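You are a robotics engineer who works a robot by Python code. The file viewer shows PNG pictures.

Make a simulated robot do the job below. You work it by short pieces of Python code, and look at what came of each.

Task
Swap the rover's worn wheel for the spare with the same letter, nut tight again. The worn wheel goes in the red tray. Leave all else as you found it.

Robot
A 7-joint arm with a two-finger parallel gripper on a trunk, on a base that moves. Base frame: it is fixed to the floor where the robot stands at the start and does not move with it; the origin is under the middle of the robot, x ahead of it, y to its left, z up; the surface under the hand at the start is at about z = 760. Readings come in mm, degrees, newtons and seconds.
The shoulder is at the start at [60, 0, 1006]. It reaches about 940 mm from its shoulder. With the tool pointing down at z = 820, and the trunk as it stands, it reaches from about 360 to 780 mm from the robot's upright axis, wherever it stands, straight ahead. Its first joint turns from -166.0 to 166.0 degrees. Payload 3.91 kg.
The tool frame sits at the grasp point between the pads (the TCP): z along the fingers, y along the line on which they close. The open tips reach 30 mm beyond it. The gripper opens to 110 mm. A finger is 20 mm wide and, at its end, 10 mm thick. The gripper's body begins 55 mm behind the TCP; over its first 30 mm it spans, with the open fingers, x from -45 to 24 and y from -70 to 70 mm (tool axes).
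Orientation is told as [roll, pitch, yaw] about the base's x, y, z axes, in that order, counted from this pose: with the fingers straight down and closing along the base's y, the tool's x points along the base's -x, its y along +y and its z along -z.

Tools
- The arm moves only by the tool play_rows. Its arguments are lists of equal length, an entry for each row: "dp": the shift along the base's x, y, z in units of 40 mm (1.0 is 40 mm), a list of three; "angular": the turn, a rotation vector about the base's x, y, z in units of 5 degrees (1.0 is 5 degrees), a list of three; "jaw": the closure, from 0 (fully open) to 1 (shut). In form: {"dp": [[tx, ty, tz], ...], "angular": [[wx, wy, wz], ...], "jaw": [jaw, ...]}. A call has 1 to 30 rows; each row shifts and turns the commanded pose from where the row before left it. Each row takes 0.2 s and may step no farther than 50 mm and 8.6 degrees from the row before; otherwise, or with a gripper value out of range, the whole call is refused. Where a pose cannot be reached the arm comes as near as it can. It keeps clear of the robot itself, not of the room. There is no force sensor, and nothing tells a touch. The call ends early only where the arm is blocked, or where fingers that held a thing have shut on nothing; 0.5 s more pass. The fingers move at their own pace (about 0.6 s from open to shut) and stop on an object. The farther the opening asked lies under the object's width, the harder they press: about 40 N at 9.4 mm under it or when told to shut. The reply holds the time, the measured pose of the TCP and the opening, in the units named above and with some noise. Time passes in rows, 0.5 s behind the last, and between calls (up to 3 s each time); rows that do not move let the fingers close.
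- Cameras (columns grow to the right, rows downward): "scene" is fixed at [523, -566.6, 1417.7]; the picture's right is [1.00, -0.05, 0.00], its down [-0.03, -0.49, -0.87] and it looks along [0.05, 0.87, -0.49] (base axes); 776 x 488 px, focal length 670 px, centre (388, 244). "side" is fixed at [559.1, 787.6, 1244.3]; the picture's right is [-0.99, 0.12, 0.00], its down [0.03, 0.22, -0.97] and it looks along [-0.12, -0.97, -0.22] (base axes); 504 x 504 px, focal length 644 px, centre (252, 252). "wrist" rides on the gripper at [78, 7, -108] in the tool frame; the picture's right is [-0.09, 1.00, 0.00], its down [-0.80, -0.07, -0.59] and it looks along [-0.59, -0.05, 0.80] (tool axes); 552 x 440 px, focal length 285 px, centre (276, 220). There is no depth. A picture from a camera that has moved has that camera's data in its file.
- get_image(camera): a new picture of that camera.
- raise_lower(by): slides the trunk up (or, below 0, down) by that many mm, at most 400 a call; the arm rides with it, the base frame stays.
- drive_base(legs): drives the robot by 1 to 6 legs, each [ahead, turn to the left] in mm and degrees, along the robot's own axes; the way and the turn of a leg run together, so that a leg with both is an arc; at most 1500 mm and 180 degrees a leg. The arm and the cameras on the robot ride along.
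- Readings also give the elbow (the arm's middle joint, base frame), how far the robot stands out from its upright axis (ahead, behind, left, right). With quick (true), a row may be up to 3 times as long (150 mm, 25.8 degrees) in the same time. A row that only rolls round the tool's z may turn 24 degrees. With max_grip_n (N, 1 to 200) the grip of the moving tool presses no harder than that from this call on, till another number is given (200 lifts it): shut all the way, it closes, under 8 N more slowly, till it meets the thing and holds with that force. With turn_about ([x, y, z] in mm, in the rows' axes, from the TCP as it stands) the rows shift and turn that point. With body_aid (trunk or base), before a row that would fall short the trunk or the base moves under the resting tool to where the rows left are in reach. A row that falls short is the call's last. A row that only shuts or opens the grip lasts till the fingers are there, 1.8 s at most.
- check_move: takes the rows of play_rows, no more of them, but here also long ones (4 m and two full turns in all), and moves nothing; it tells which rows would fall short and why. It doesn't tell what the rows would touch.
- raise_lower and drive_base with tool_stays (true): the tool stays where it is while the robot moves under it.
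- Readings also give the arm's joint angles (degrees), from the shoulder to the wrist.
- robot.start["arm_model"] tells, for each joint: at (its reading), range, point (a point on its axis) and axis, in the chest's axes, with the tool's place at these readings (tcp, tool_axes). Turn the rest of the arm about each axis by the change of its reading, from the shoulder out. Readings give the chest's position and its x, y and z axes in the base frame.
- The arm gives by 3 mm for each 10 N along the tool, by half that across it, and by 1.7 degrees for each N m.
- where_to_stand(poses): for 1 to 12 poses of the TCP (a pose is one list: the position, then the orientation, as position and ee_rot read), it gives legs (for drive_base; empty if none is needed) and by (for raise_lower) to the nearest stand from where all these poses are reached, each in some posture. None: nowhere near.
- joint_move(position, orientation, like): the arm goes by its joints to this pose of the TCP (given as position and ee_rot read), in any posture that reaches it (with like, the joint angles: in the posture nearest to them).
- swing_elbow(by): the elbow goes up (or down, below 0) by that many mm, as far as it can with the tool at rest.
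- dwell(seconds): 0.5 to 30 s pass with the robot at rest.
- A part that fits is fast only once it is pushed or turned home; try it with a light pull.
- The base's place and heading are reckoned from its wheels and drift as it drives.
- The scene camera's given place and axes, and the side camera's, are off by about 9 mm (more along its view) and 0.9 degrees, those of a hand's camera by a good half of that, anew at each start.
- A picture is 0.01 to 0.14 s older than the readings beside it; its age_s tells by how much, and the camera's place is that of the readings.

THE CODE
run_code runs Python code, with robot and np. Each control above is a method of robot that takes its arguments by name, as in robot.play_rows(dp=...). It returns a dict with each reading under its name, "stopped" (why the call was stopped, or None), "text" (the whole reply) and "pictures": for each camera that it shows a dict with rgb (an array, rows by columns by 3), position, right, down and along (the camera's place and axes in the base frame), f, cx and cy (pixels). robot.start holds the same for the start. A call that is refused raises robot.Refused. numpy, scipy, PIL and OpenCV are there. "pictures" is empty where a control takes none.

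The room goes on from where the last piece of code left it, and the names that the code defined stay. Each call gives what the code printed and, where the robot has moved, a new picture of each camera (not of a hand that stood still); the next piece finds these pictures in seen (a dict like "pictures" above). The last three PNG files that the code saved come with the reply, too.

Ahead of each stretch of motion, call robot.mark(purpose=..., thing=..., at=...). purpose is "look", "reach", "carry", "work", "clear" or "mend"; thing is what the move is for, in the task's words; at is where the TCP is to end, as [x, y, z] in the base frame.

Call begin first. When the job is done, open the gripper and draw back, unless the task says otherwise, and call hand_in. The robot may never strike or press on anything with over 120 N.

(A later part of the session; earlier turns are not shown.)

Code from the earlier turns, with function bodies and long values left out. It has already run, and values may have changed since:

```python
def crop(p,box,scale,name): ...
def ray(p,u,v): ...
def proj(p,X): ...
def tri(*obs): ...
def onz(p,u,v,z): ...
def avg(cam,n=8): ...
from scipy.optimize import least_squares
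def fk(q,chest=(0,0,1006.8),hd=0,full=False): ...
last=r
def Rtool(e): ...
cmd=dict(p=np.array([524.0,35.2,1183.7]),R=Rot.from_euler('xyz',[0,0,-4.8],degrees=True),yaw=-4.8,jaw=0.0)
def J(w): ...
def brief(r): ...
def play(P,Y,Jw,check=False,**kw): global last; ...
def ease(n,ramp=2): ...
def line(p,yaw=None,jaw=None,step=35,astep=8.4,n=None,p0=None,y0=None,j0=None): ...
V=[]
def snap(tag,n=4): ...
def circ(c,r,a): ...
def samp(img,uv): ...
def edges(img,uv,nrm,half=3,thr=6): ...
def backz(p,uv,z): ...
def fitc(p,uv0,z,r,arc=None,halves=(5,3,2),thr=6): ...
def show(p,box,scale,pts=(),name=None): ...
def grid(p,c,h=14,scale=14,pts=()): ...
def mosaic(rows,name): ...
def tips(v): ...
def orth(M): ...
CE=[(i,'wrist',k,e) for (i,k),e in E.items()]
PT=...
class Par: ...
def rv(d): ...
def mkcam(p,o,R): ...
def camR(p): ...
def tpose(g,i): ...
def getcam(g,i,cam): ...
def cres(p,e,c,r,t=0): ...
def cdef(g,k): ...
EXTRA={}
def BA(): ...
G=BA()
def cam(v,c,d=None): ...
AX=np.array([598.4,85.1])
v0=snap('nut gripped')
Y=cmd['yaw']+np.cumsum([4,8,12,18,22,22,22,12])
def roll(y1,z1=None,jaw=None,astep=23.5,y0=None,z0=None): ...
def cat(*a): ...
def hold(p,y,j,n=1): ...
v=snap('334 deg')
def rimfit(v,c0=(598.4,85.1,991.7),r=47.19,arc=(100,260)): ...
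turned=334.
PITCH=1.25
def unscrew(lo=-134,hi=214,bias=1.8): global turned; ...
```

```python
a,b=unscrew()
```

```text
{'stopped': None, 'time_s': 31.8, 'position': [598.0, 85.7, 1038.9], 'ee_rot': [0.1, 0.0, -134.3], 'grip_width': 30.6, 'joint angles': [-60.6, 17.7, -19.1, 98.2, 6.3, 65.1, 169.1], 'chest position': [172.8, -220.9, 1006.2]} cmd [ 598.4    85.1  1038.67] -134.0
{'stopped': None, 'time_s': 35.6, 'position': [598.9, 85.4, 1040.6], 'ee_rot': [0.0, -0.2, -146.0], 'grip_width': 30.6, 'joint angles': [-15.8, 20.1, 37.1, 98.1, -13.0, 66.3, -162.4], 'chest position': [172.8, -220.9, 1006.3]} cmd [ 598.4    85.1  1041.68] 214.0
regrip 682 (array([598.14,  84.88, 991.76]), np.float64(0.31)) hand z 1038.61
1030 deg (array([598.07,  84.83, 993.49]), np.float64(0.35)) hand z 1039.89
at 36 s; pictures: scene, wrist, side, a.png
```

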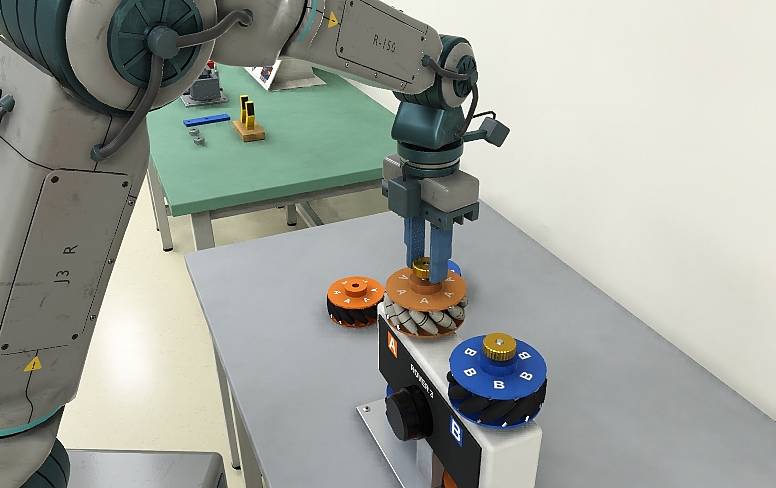

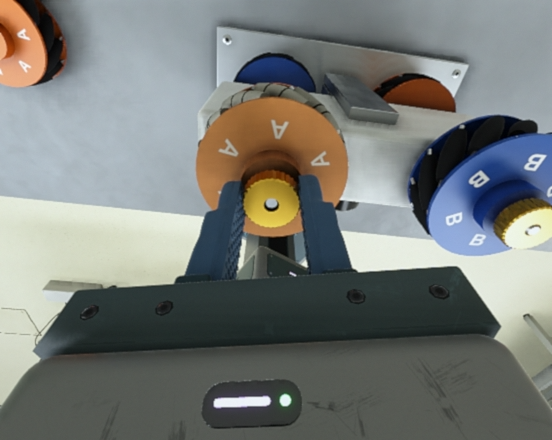

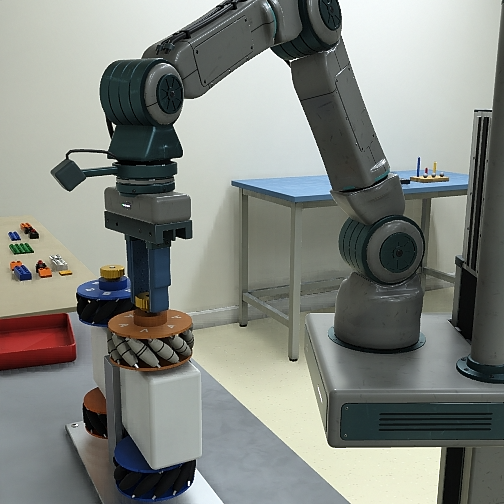

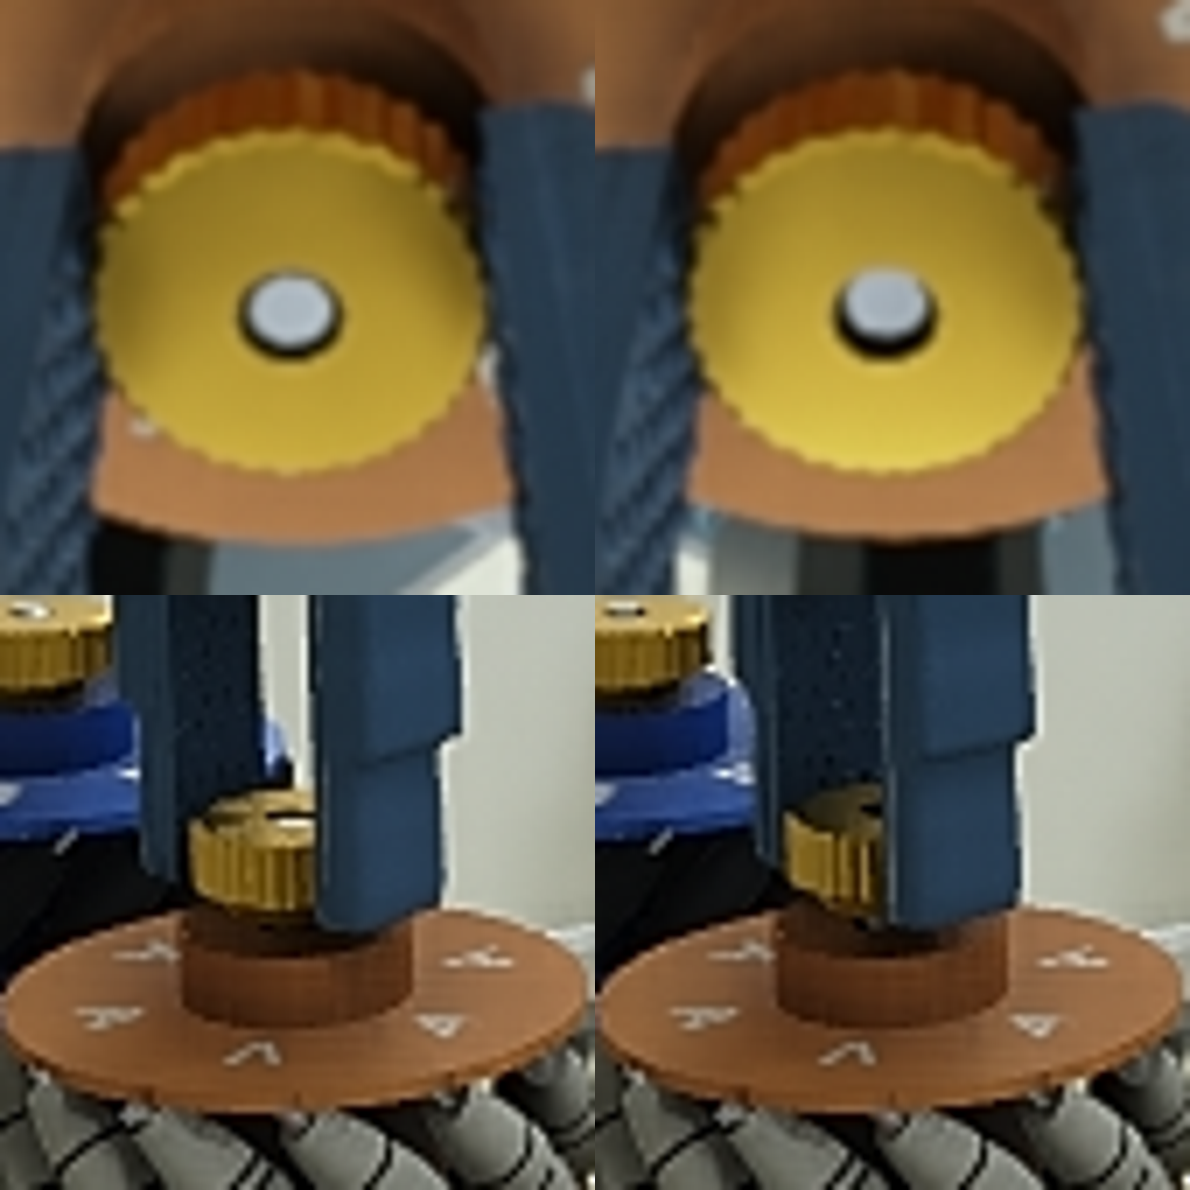

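```python
a,b=unscrew()
```

```text
{'stopped': None, 'time_s': 40.7, 'position': [597.3, 85.1, 1040.5], 'ee_rot': [0.0, 0.2, -134.0], 'grip_width': 30.8, 'joint angles': [-60.5, 17.4, -19.0, 98.4, 6.1, 65.0, 168.9], 'chest position': [172.5, -220.9, 1006.4]} cmd [ 598.4    85.1  1039.88] -134.0
{'stopped': None, 'time_s': 44.5, 'position': [597.9, 85.4, 1042.2], 'ee_rot': [0.2, 0.1, -145.9], 'grip_width': 30.8, 'joint angles': [-15.7, 19.8, 37.2, 98.2, -13.0, 66.3, -162.5], 'chest position': [172.7, -220.9, 1006.0]} cmd [ 598.4    85.1  1042.88] 214.0
regrip 1030 (array([598.58,  85.44, 991.72]), np.float64(0.37)) hand z 1039.86
1378 deg (array([598.65,  85.15, 993.44]), np.float64(0.36)) hand z 1041.14
at 44 s; pictures: scene, wrist, side, a.png
```

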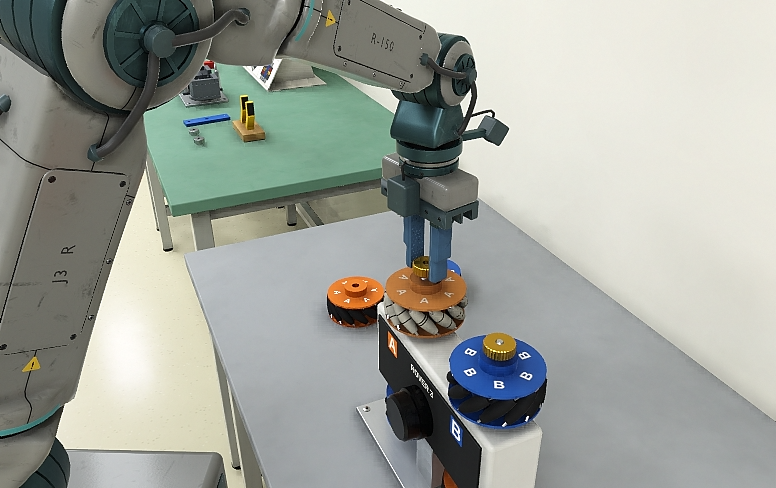

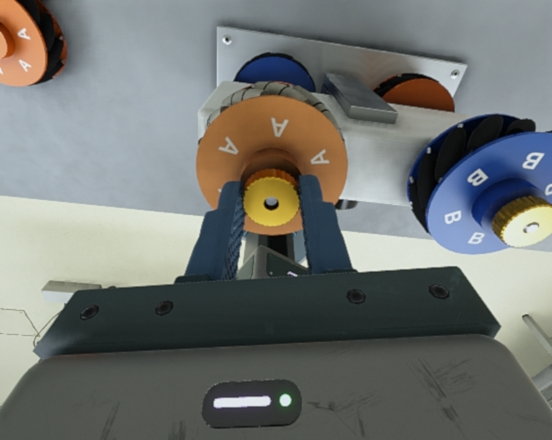

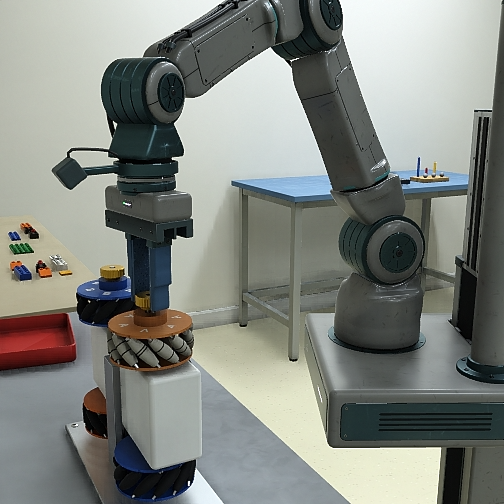

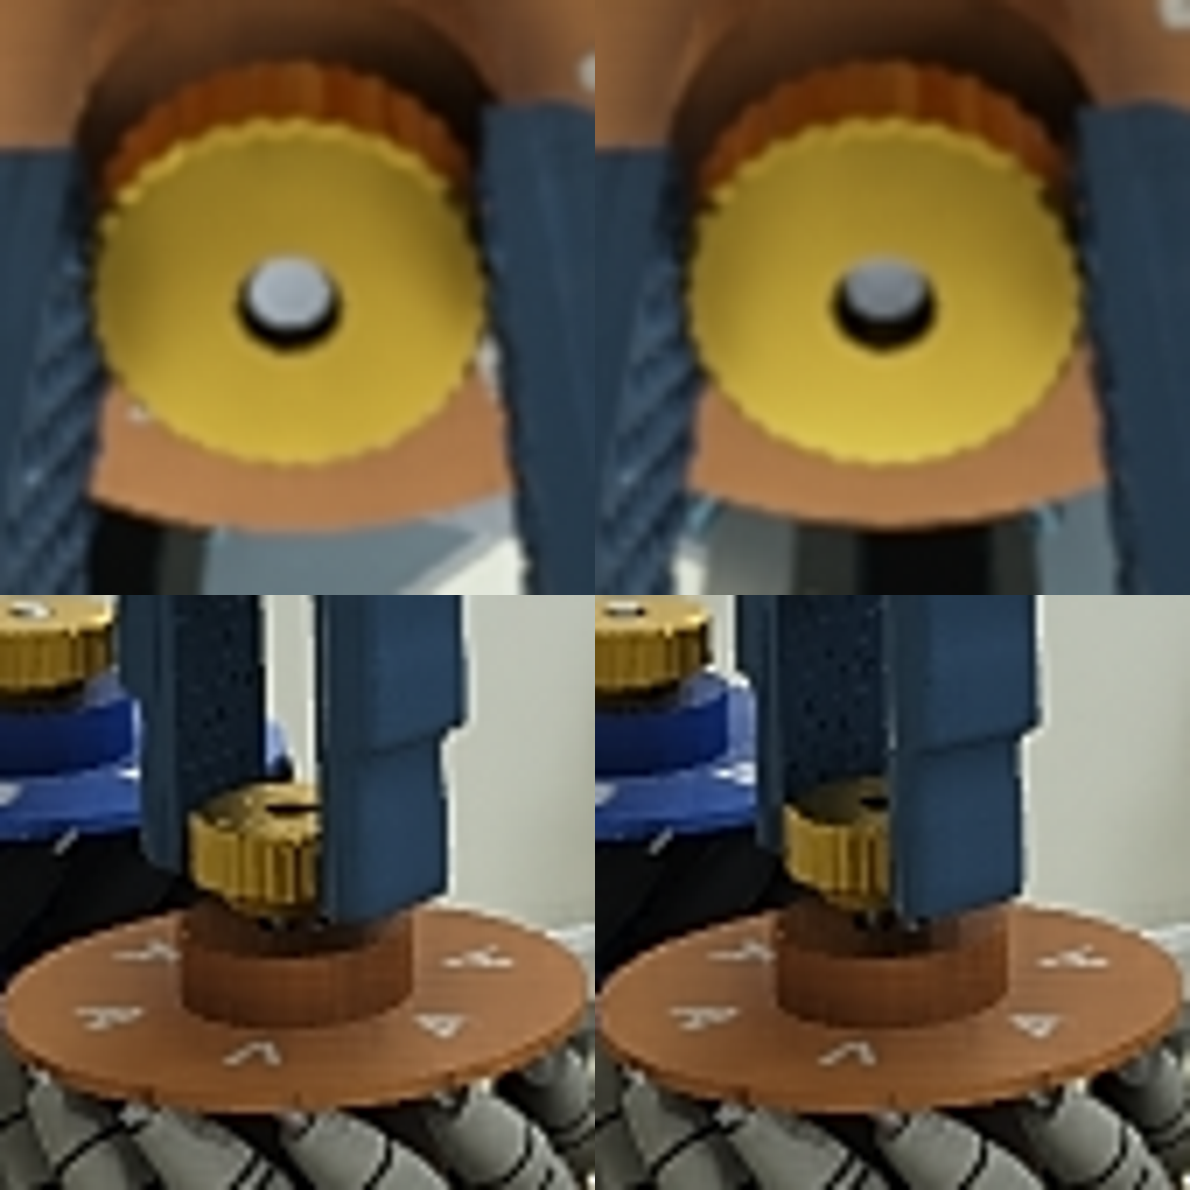

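```python
a,b=unscrew()
```

```text
{'stopped': None, 'time_s': 49.2, 'position': [598.1, 85.4, 1042.7], 'ee_rot': [-0.1, 0.2, -134.2], 'grip_width': 29.8, 'joint angles': [-59.7, 17.3, -18.0, 98.0, 6.0, 65.5, 169.2], 'chest position': [172.5, -221.0, 1006.0]} cmd [ 598.4    85.1  1041.08] -134.0
{'stopped': None, 'time_s': 53.1, 'position': [596.9, 85.2, 1045.4], 'ee_rot': [0.1, 0.1, -145.8], 'grip_width': 29.8, 'joint angles': [-15.6, 19.7, 37.4, 97.6, -12.8, 67.1, -162.7], 'chest position': [172.6, -220.9, 1005.8]} cmd [ 598.4    85.1  1044.09] 214.0
regrip 1378 (array([598.51,  85.18, 991.02]), np.float64(0.33)) hand z 1041.76
1726 deg (array([598.81,  85.15, 990.57]), np.float64(0.34)) hand z 1045.22
at 53 s; pictures: scene, wrist, side, a.png
```

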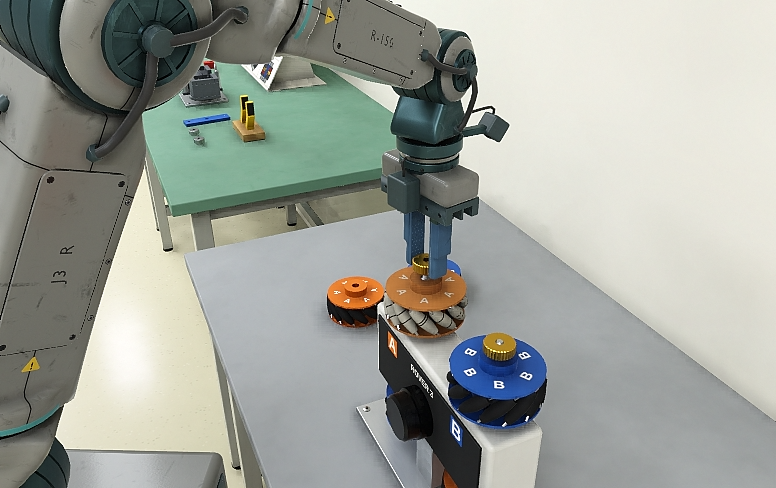

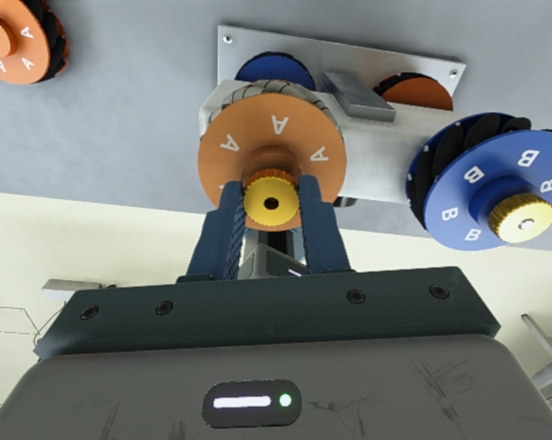

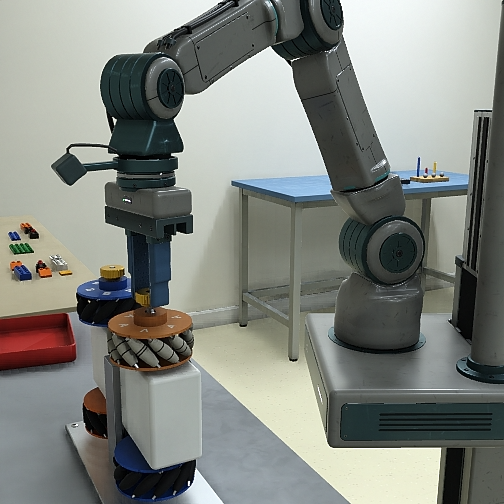

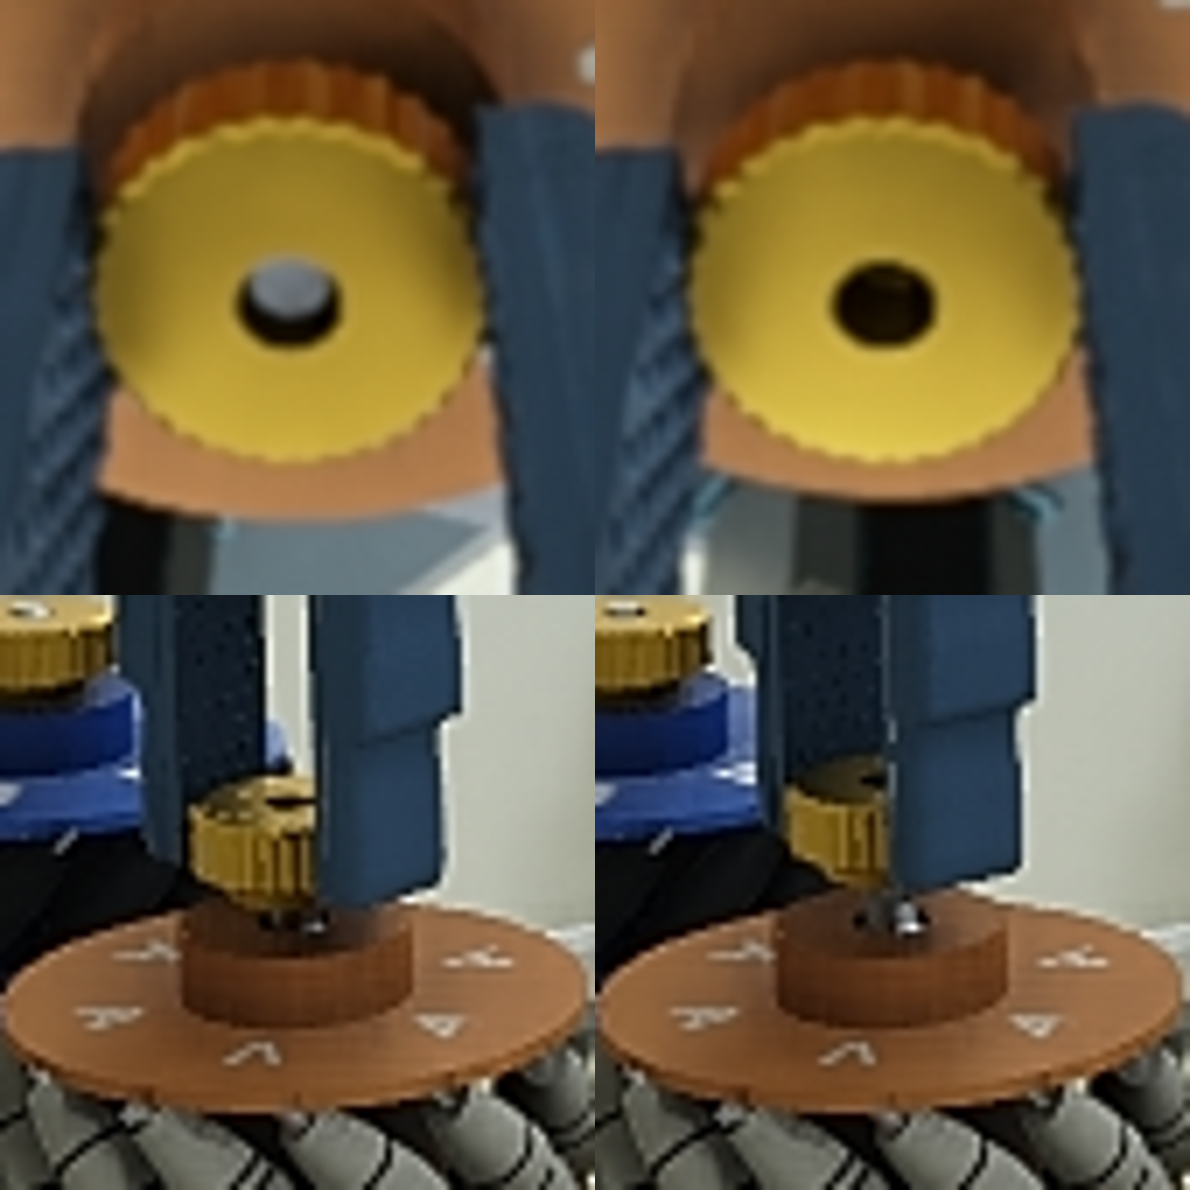

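```python
def path(wps,yaw=None,jaw=None,rad=40,vmax=42,v0=6,v1=5,acc=10,yr=(0,1),jr=(0,1),astep=8.4,p0=None,y0=None,j0=None):
    W=[np.array(cmd['p'] if p0 is None else p0,float)]+[np.array(w,float) for w in wps];pts=[W[0]];rad=np.broadcast_to(rad,len(W))
    y0=cmd['yaw'] if y0 is None else y0;j0=cmd['jaw'] if j0 is None else j0
    yaw=y0 if yaw is None else yaw;jaw=j0 if jaw is None else jaw
    for i in range(1,len(W)-1):
        a,b=W[i-1]-W[i],W[i+1]-W[i];la,lb=np.linalg.norm(a),np.linalg.norm(b)
        A=W[i]+a/la*min(rad[i-1],la*(.5 if i>1 else 1));B=W[i]+b/lb*min(rad[i-1],lb*(.5 if i<len(W)-2 else 1))
        pts+=[(1-t)**2*A+2*t*(1-t)*W[i]+t*t*B for t in np.linspace(0,1,20)]
    pts=np.array(pts+[W[-1]]);s=np.r_[0,np.cumsum(np.linalg.norm(np.diff(pts,axis=0),axis=1))];Lt=s[-1]
    u=np.linspace(0,Lt,2000);vel=np.minimum(vmax,np.minimum(np.sqrt(v0**2+2*acc*u*.6),np.sqrt(v1**2+2*acc*(Lt-u)*.6)))
    if yaw!=y0:
        m=(u>=yr[0]*Lt)&(u<=yr[1]*Lt);vel[m]=np.minimum(vel[m],astep*(yr[1]-yr[0])*Lt/abs(yaw-y0))
    T=np.r_[0,np.cumsum(np.diff(u)/vel[1:])];n=int(np.ceil(T[-1]));q=np.interp(np.linspace(0,T[-1],n+1)[1:],T,u)
    P=np.stack([np.interp(q,s,pts[:,k]) for k in range(3)],1);f=lambda r:np.clip((q/Lt-r[0])/(r[1]-r[0]),0,1)
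    return P,y0+(yaw-y0)*f(yr),j0+(jaw-j0)*f(jr)
NS=np.array([470.,230.])
m=path([[*AX,1080],[505,190,1050],[*NS,950],[*NS,830]],yaw=160,rad=[20,60,60,0,0],yr=(.07,.85))
print(np.c_[m].round(1));play(*m,check=True)
robot.mark(purpose="carry",thing="nut",at=[*NS,794])
r=play(*m)
v=snap('nut over table')
show(v['scene'],(260,230,480,390),5,[],'a.png');show(v['side'],(100,270,200,380),9,[],'b.png');show(v['wrist'],(0,0,552,300),2.5,[],'c.png');
```

```text
[[5.9840e+02 8.5100e+01 1.0529e+03 2.1400e+02 1.0000e+00]
 [5.9780e+02 8.5800e+01 1.0674e+03 2.1400e+02 1.0000e+00]
 [5.8720e+02 9.7700e+01 1.0763e+03 2.1120e+02 1.0000e+00]
 [5.7030e+02 1.1670e+02 1.0710e+03 2.0660e+02 1.0000e+00]
 [5.4960e+02 1.3990e+02 1.0643e+03 2.0100e+02 1.0000e+00]
 [5.2570e+02 1.6680e+02 1.0538e+03 1.9440e+02 1.0000e+00]
 [5.0310e+02 1.9230e+02 1.0314e+03 1.8720e+02 1.0000e+00]
 [4.8700e+02 2.1060e+02 9.9850e+02 1.8000e+02 1.0000e+00]
 [4.7680e+02 2.2220e+02 9.6090e+02 1.7280e+02 1.0000e+00]
 [4.7160e+02 2.2820e+02 9.2550e+02 1.6640e+02 1.0000e+00]
 [4.7000e+02 2.3000e+02 8.9500e+02 1.6100e+02 1.0000e+00]
 [4.7000e+02 2.3000e+02 8.7010e+02 1.6000e+02 1.0000e+00]
 [4.7000e+02 2.3000e+02 8.5100e+02 1.6000e+02 1.0000e+00]
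 [4.7000e+02 2.3000e+02 8.3760e+02 1.6000e+02 1.0000e+00]
 [4.7000e+02 2.3000e+02 8.3000e+02 1.6000e+02 1.0000e+00]]
every row is in reach
{'stopped': None, 'time_s': 56.5, 'position': [470.2, 229.8, 830.5], 'ee_rot': [-0.1, -0.1, 160.3], 'grip_width': 29.8, 'joint angles': [-50.5, 39.9, 22.5, 103.0, -21.6, 41.4, -80.5], 'chest position': [172.6, -220.7, 1006.4]} cmd [470. 230. 830.] 160.0
at 57 s; pictures: scene, wrist, side, a.png, b.png, c.png
```

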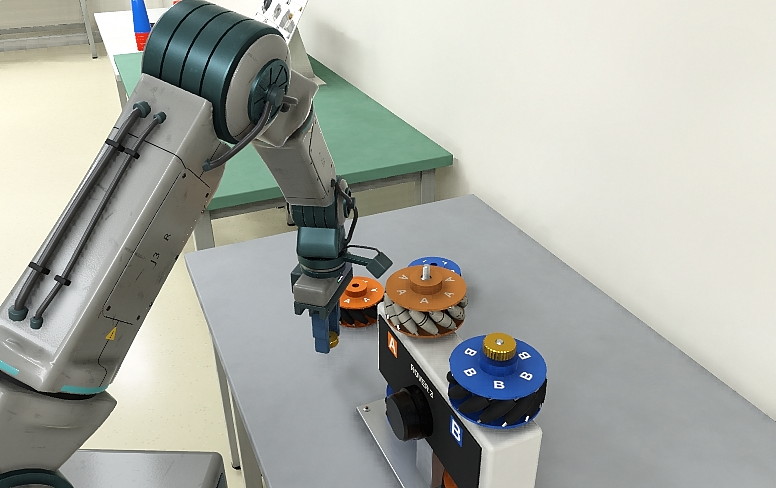

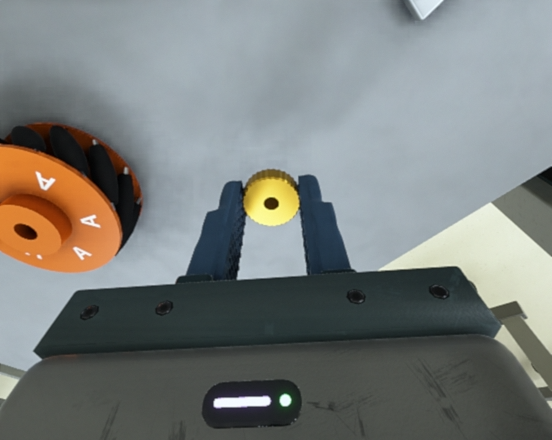

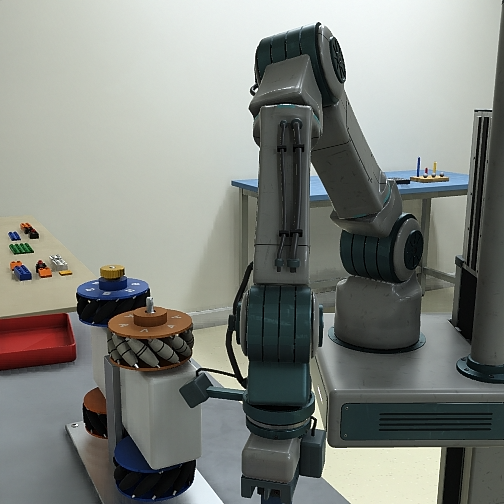

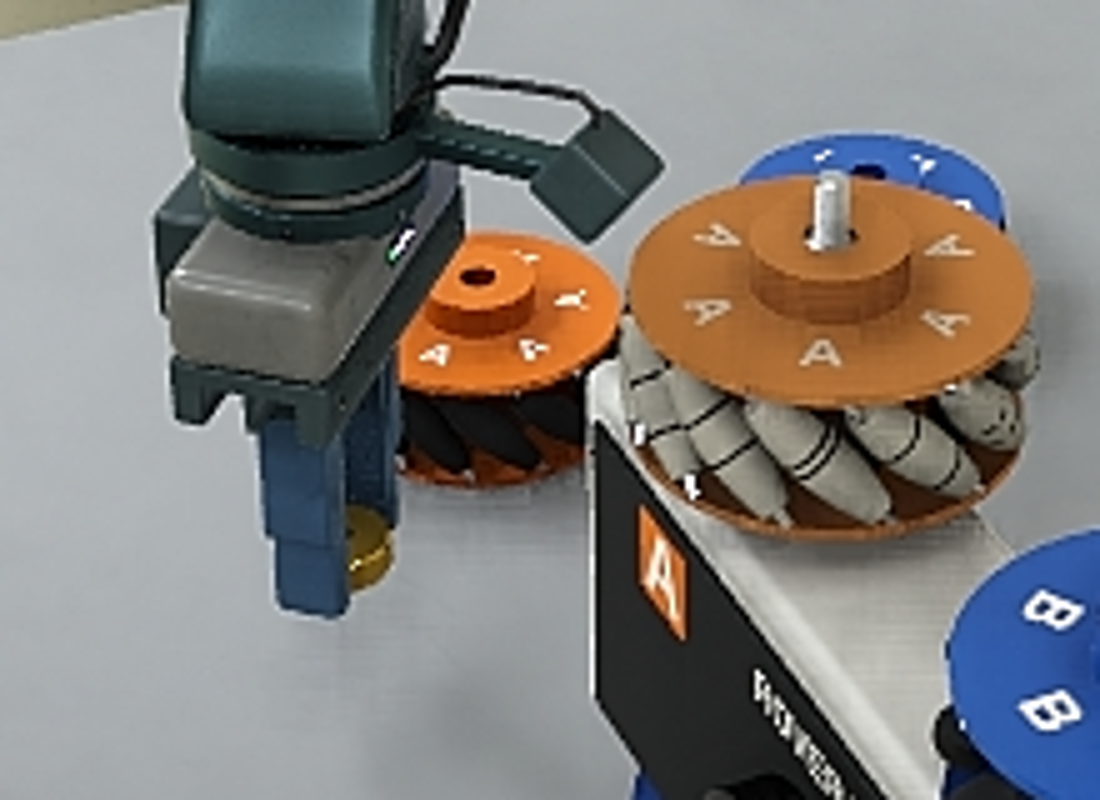

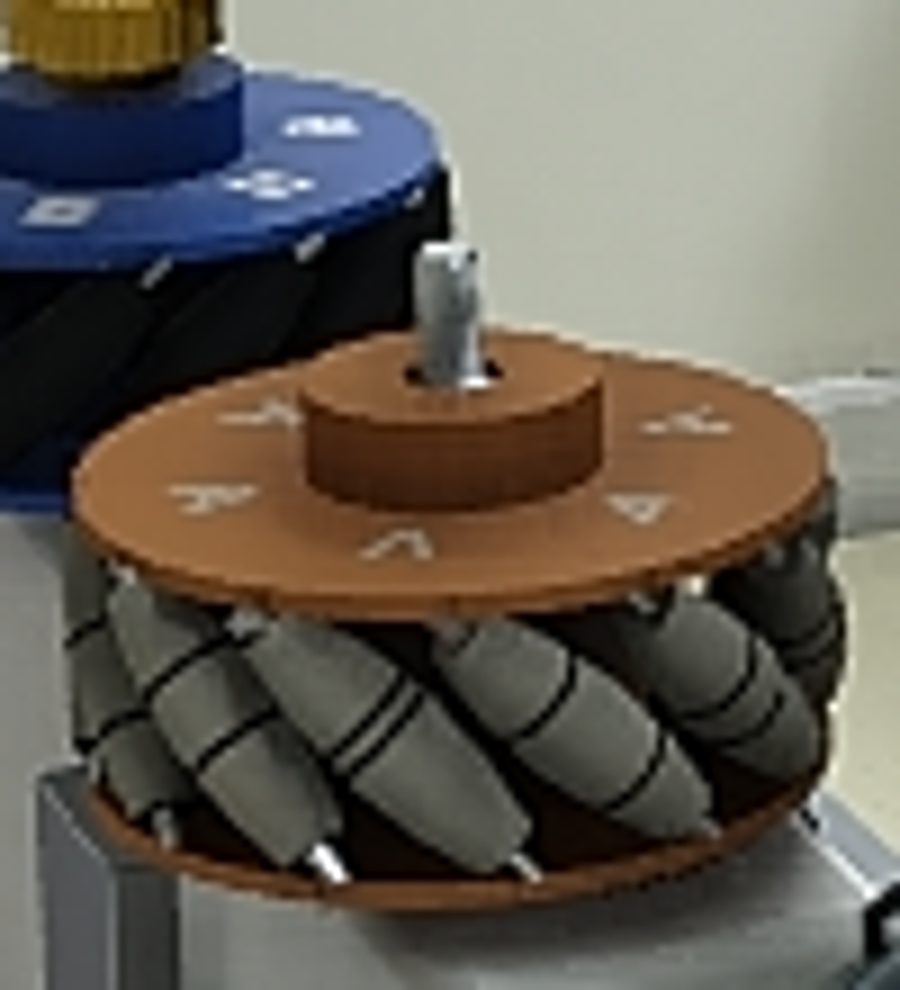

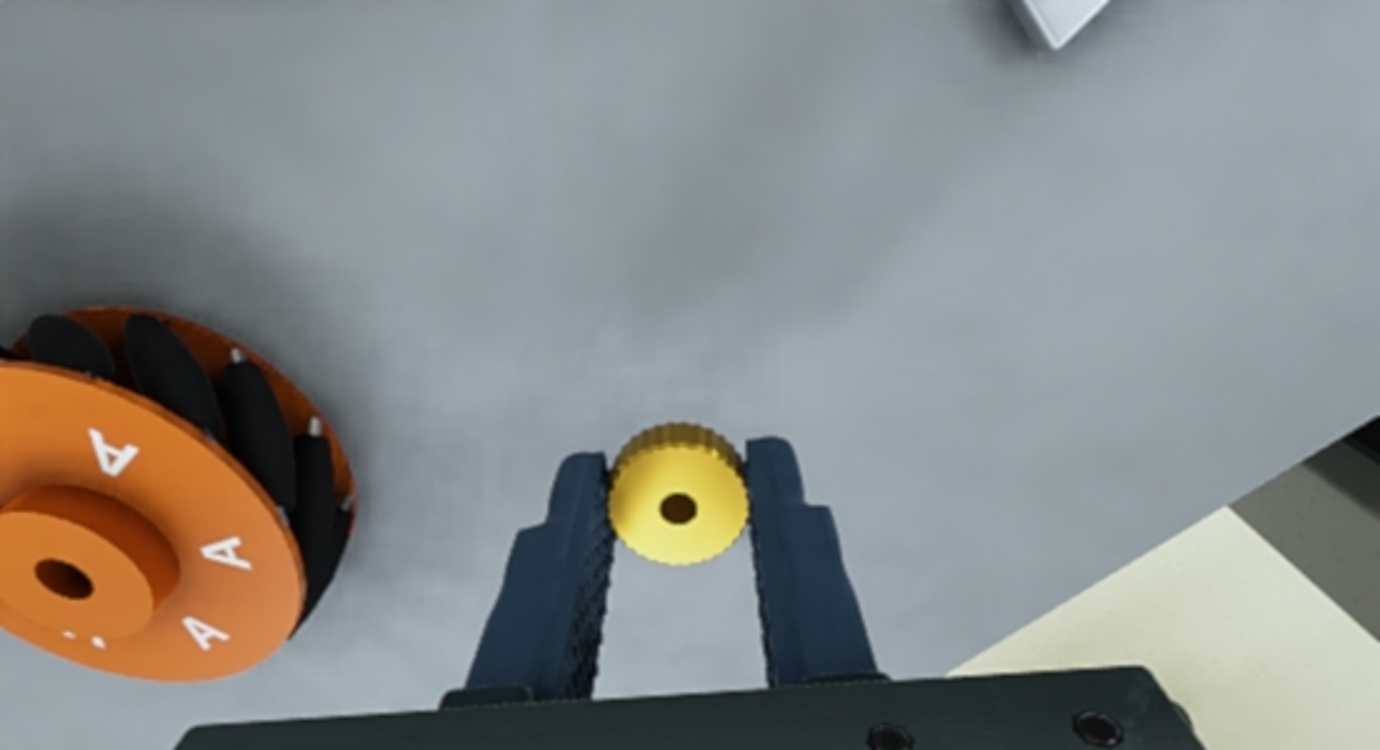

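```python
def vi(v):return [k for k,u in enumerate(V) if u is v][0]
def arcedges(p,c,r,arc=(0,359),half=2.5,thr=6,st=4.):
    d=np.array(c)-np.array(p['position']);a=np.arctan2(d[1],d[0])+np.radians(np.arange(arc[0],arc[1]+1,st))
    uv=proj(p,circ(c,r,a));tg=proj(p,circ(c,r,a+.01))-uv;n=np.stack([tg[:,1],-tg[:,0]],1);n/=np.linalg.norm(n,axis=1)[:,None]
    return edges(p['rgb'],uv,n,half,thr)[0]
i=vi(v);w=cam(v,'wrist')
c,rr,e,q=fitc(w,proj(w,[*G['spA'],802]),802,47.2,halves=(5,3,2));print(c,rr,q)
CE.append((i,'wrist','spA',e))
EXTRA['hole']=([513,367,814],30)
PT+=[(i,'wrist','hole',64/2.5,579/2.5),(0,'wrist','hole',170+1184/3.5,84/3.5),(0,'scene','hole',320+177/5,250+177/5),(-1,'wrist','hole',982/3,100+241/3)]
G=BA();w=cam(v,'wrist')
eb=arcedges(w,[*G['spA'],761],47.2,(115,240),5)
s=least_squares(lambda z:cres(w,eb,[*G['spA'],z[0]],G['rrim'][0]),[761],loss='cauchy',f_scale=.3);print('bottom',s.x)
es=[]
for c in('side','scene'):
    p=cam(v,c);e2=arcedges(p,[*G['A'],952],47.2,(130,230),2);es.append(e2)
    s=least_squares(lambda z:cres(p,e2,[*G['A'],z[0]],G['rrim'][0]),[952],loss='cauchy',f_scale=.3);print(c,'worn bottom',s.x)
a=np.radians(np.arange(0,360,5))
show(w,(0,100,180,290),6,[e,eb,proj(w,circ([*G['spA'],761],G['rrim'][0],a))],'a.png')
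p=cam(v,'side');show(p,(100,270,200,380),9,[proj(p,circ([*G['A'],z],r,a)) for z,r in[(952,47.2),(G['zrim'][0],47.2),(1003.7,18.7),(1019.7,3.3)]],'b.png');
```

```text
[513.88869415 364.11971734 802.        ] 45.97613241097043 (56, 0.13)
tip 1 scene 1 1 [ 0.19 -0.62]
tip 2 side -1 1 [ 0.51 -0.63]
0 wrist nutA -0.12 0.21 | 0 wrist rimA 0.07 0.25 | 0 wrist nutB -0.32 0.13 | 0 wrist rimB -0.08 0.26 | 0 wrist spA -0.12 0.19 | 0 wrist spB -0.02 0.25 | 1 wrist nutA -0.23 0.26 | 1 wrist rimA 0.08 0.32 | 1 wrist nutB -0.14 0.23 | 1 wrist rimB -0.11 0.28 | 2 wrist nutA 0.23 0.36 | 2 wrist rimA 0.05 0.3 | 2 wrist nutB 0.31 0.31 | 2 wrist rimB 0.38 0.46 | 0 scene nutA -0.11 0.19 | 0 scene rimA -0.19 0.28 | 0 scene nutB -0.01 0.22 | 0 scene rimB -0.23 0.26 | 0 scene spA -0.19 0.23 | 0 side nutA 0.07 0.24 | 0 side rimA -0.04 0.16 | 0 side nutB 0.33 0.33 | 0 side rimB 0.02 0.18 | -1 wrist spA -0.17 0.16 | -1 wrist spB 0.04 0.18 | 15 wrist spA 0.13 0.36 | pt 1 wrist s2 [ 0.49 -0.7 ]

cost 147.65707257597674
wrist [ 6.55  4.08 -4.14  0.07  0.08  0.21] +- [0.36 0.28 0.55 0.07 0.09 0.08]
scene [ 1.41  1.74 -6.83  0.08  0.25  0.25] +- [1.32 1.16 2.21 0.08 0.08 0.11]
side [ 2.53  7.08 -7.85  0.35  0.32  0.81] +- [1.73 1.03 2.43 0.07 0.09 0.13]
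T-1 [-0.78  3.72 -0.26  0.    0.07  0.36] +- [1.27 1.4  0.65 0.12 0.12 0.15]
T0 [-0.03 -0.17  0.26  0.14  0.04  0.02] +- [0.41 0.43 0.38 0.08 0.09 0.08]
w0 [110.05] +- [0.18]
T1 [-0.22  0.5   0.12  0.01  0.07 -0.13] +- [0.31 0.33 0.31 0.08 0.08 0.09]
w1 [80.82] +- [0.16]
T2 [ 0.19  0.45  0.27 -0.03  0.01 -0.08] +- [0.32 0.33 0.3  0.08 0.09 0.09]
w2 [53.19] +- [0.17]
T15 [ 0.15 -0.83  0.23  0.11  0.01  0.05] +- [0.41 0.51 0.43 0.12 0.1  0.14]
w15 [29.8] +- [0.2]
A [598.52  85.57] +- [0.32 0.33]
B [655.56 -59.89] +- [0.49 0.55]
znut [1017.72] +- [0.47]
zrim [990.5] +- [0.51]
rnut [15.82] +- [0.06]
rrim [47.7] +- [0.14]
t [1.65] +- [0.21]
spA [513.08 371.29] +- [0.55 0.86]
spB [650.88 430.98] +- [0.75 1.09]
zsp [797.98] +- [0.86]
hw [9.6] +- [0.07]
tipz [30.02] +- [0.3]
gap [1.06] +- [0.15]
s1 [525.06 121.43] +- [0.58 0.63]
s2 [623.46 160.64] +- [0.69 0.68]
s3 [ 624.81 -135.48] +- [1.16 1.18]
s4 [724.85 -95.59] +- [0.95 1.26]
zs [768.97] +- [1.24]
hole [513.16 371.97 809.31] +- [0.59 1.14 1.04]
bottom [756.92373833]
side worn bottom [953.52054345]
scene worn bottom [954.29498619]
at 57 s; pictures: a.png, b.png
```

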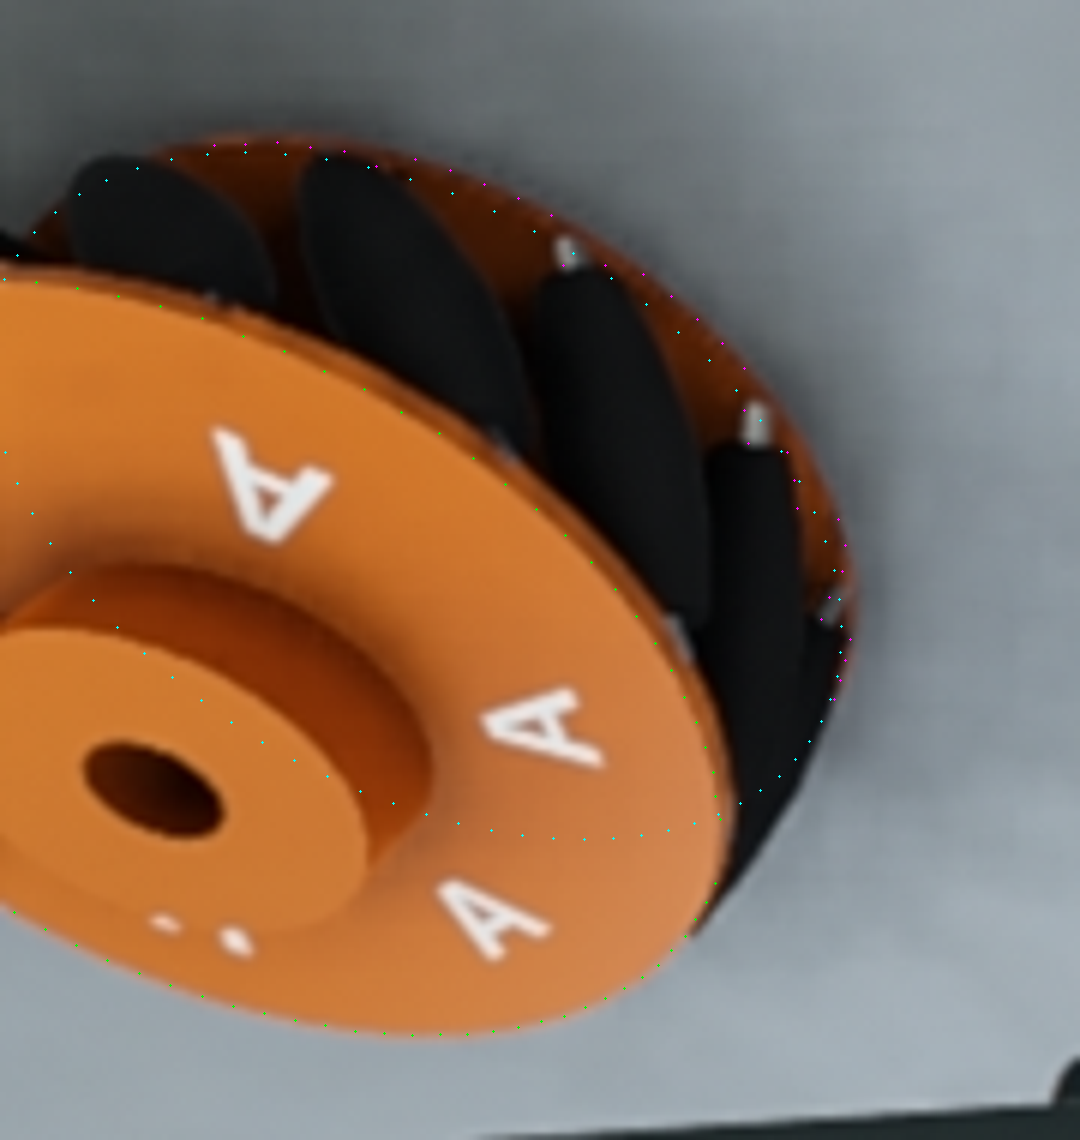

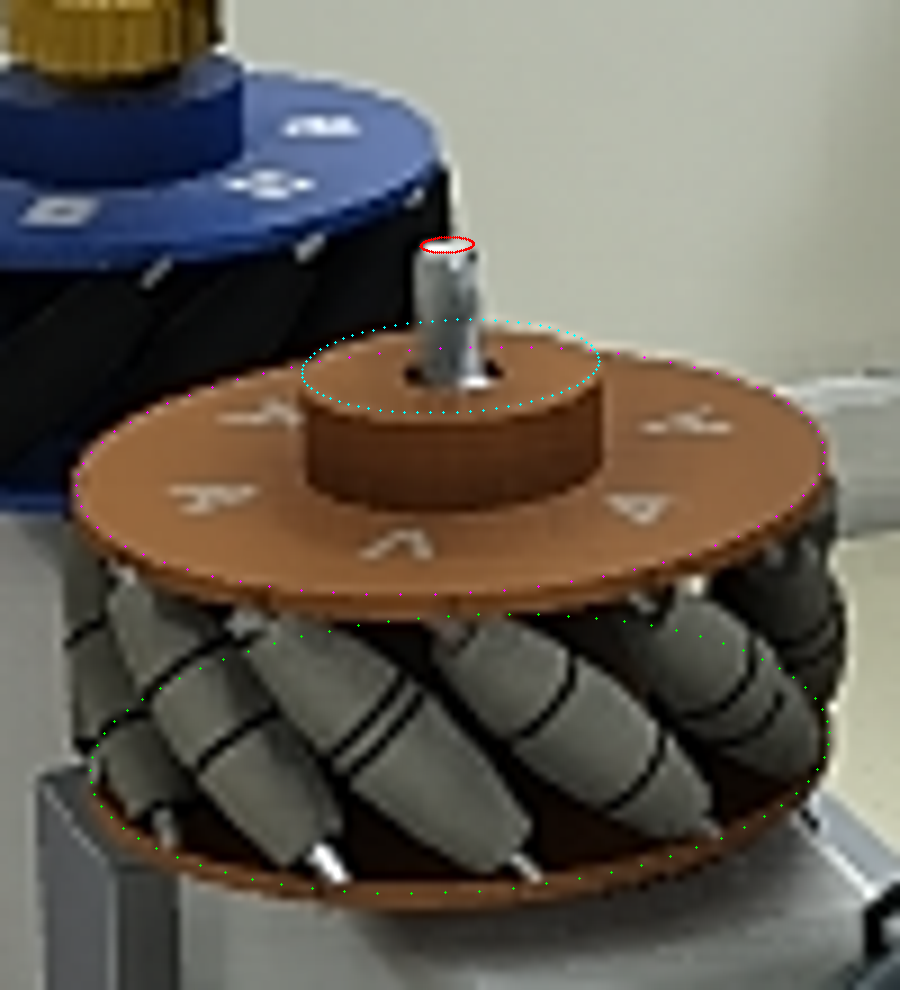

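```python
_cdef=cdef
def cdef(g,k):
    if k.endswith('_t'):
        c,r,t=_cdef(g,k[:-2]);return c,r,0
    return _cdef(g,k)
CE[-1]=(i,'wrist','spA_t',CE[-1][3])
import io,contextlib
def quietBA(keys):
    b=io.StringIO()
    with contextlib.redirect_stdout(b):g=BA()
    print('\n'.join(l for l in b.getvalue().split('\n') if l.split(' ')[0] in keys))
    return g
KEYS=['cost','wrist','A','B','znut','zrim','rrim','t','spA','zsp','gap','zs','hole','T15']
G=quietBA(KEYS);w=cam(v,'wrist')
p=cam(v,'scene');show(p,(320,265,390,335),12,[proj(p,circ([*G['spA'],z],G['rrim'][0],a)) for z in(760,G['zsp'][0])],'b.png')
show(w,(0,100,180,290),5,[proj(w,circ([*G['spA'],z],G['rrim'][0],a)) for z in(760,757)],'a.png');
```

```text
cost 135.08313951121045
wrist [ 6.24  3.87 -3.61  0.04  0.07  0.17] +- [0.34 0.27 0.54 0.07 0.08 0.08]
T15 [ 0.07 -0.09  0.43  0.01 -0.01  0.12] +- [0.4  0.39 0.44 0.1  0.1  0.14]
A [598.51  85.15] +- [0.32 0.3 ]
B [655.54 -59.92] +- [0.49 0.53]
znut [1017.86] +- [0.46]
zrim [990.84] +- [0.5]
rrim [47.5] +- [0.14]
t [2.04] +- [0.21]
spA [513.2  369.33] +- [0.54 0.79]
zsp [799.06] +- [0.83]
gap [0.91] +- [0.14]
zs [769.89] +- [1.2]
hole [513.15 369.77 810.9 ] +- [0.57 1.08 1.  ]
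at 57 s; pictures: b.png, a.png
```

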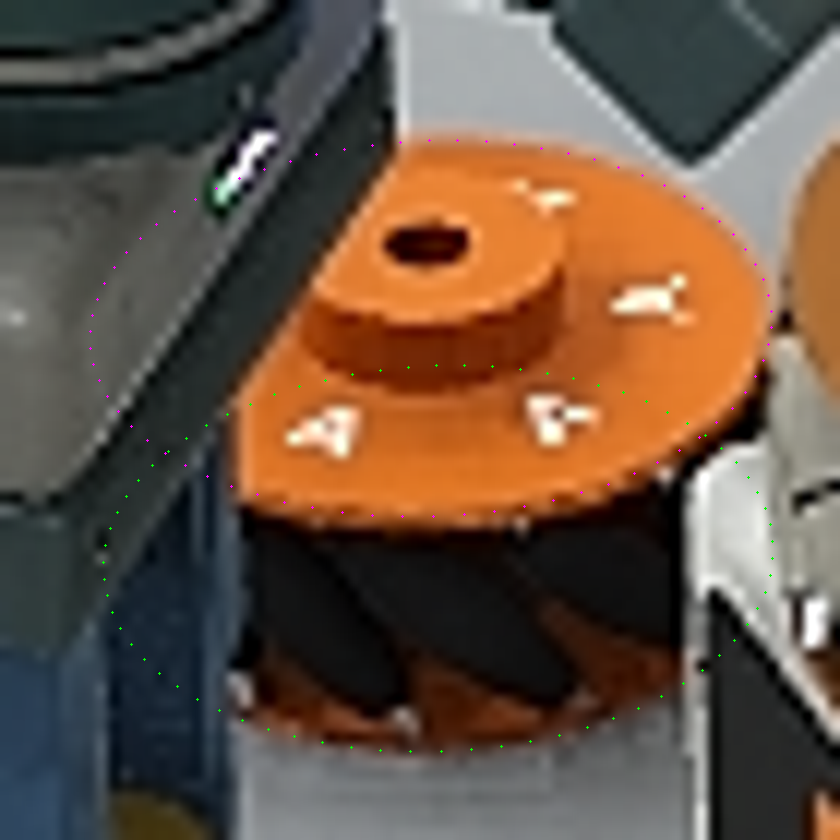

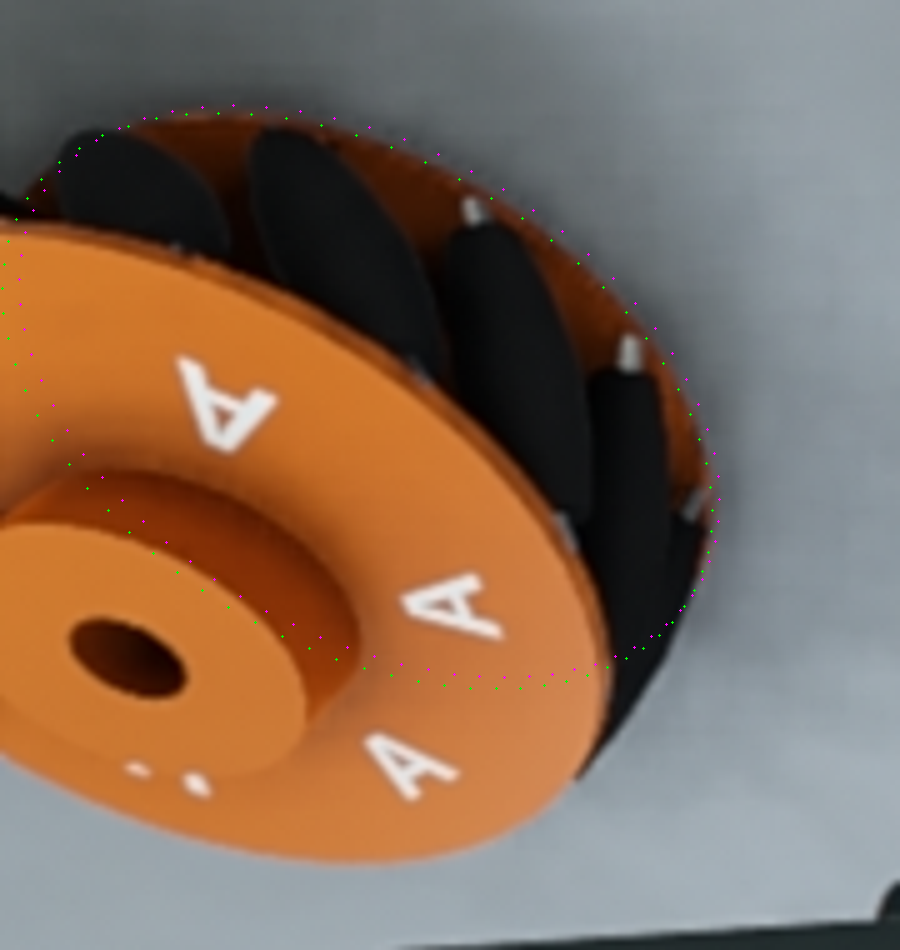

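```python
robot.mark(purpose="carry",thing="nut",at=[*NS,792.3])
r=play(*path([[*NS,792.3]],v0=8,v1=2,acc=7))
v=snap('nut on table')
mosaic([[show(u['wrist'],(230,160,315,245),7) for u in V[-2:]],[show(u['scene'],(290,310,375,395),7) for u in V[-2:]]],'a.png')
w=cam(v,'wrist');c,rr,e,q=fitc(w,proj(w,[*G['spA'],799]),799,47.5,halves=(3,2));print(c,rr,q)
```

```text
{'stopped': None, 'time_s': 57.8, 'position': [469.6, 228.9, 793.2], 'ee_rot': [0.1, -0.1, 160.3], 'grip_width': 29.8, 'joint angles': [-51.7, 43.7, 20.8, 103.3, -23.6, 37.3, -78.9], 'chest position': [172.6, -220.7, 1006.4]} cmd [470.  230.  792.3] 160.0
[513.50226817 369.10957621 799.        ] 47.18645565511654 (29, 0.09)
at 58 s; pictures: scene, wrist, side, a.png
```

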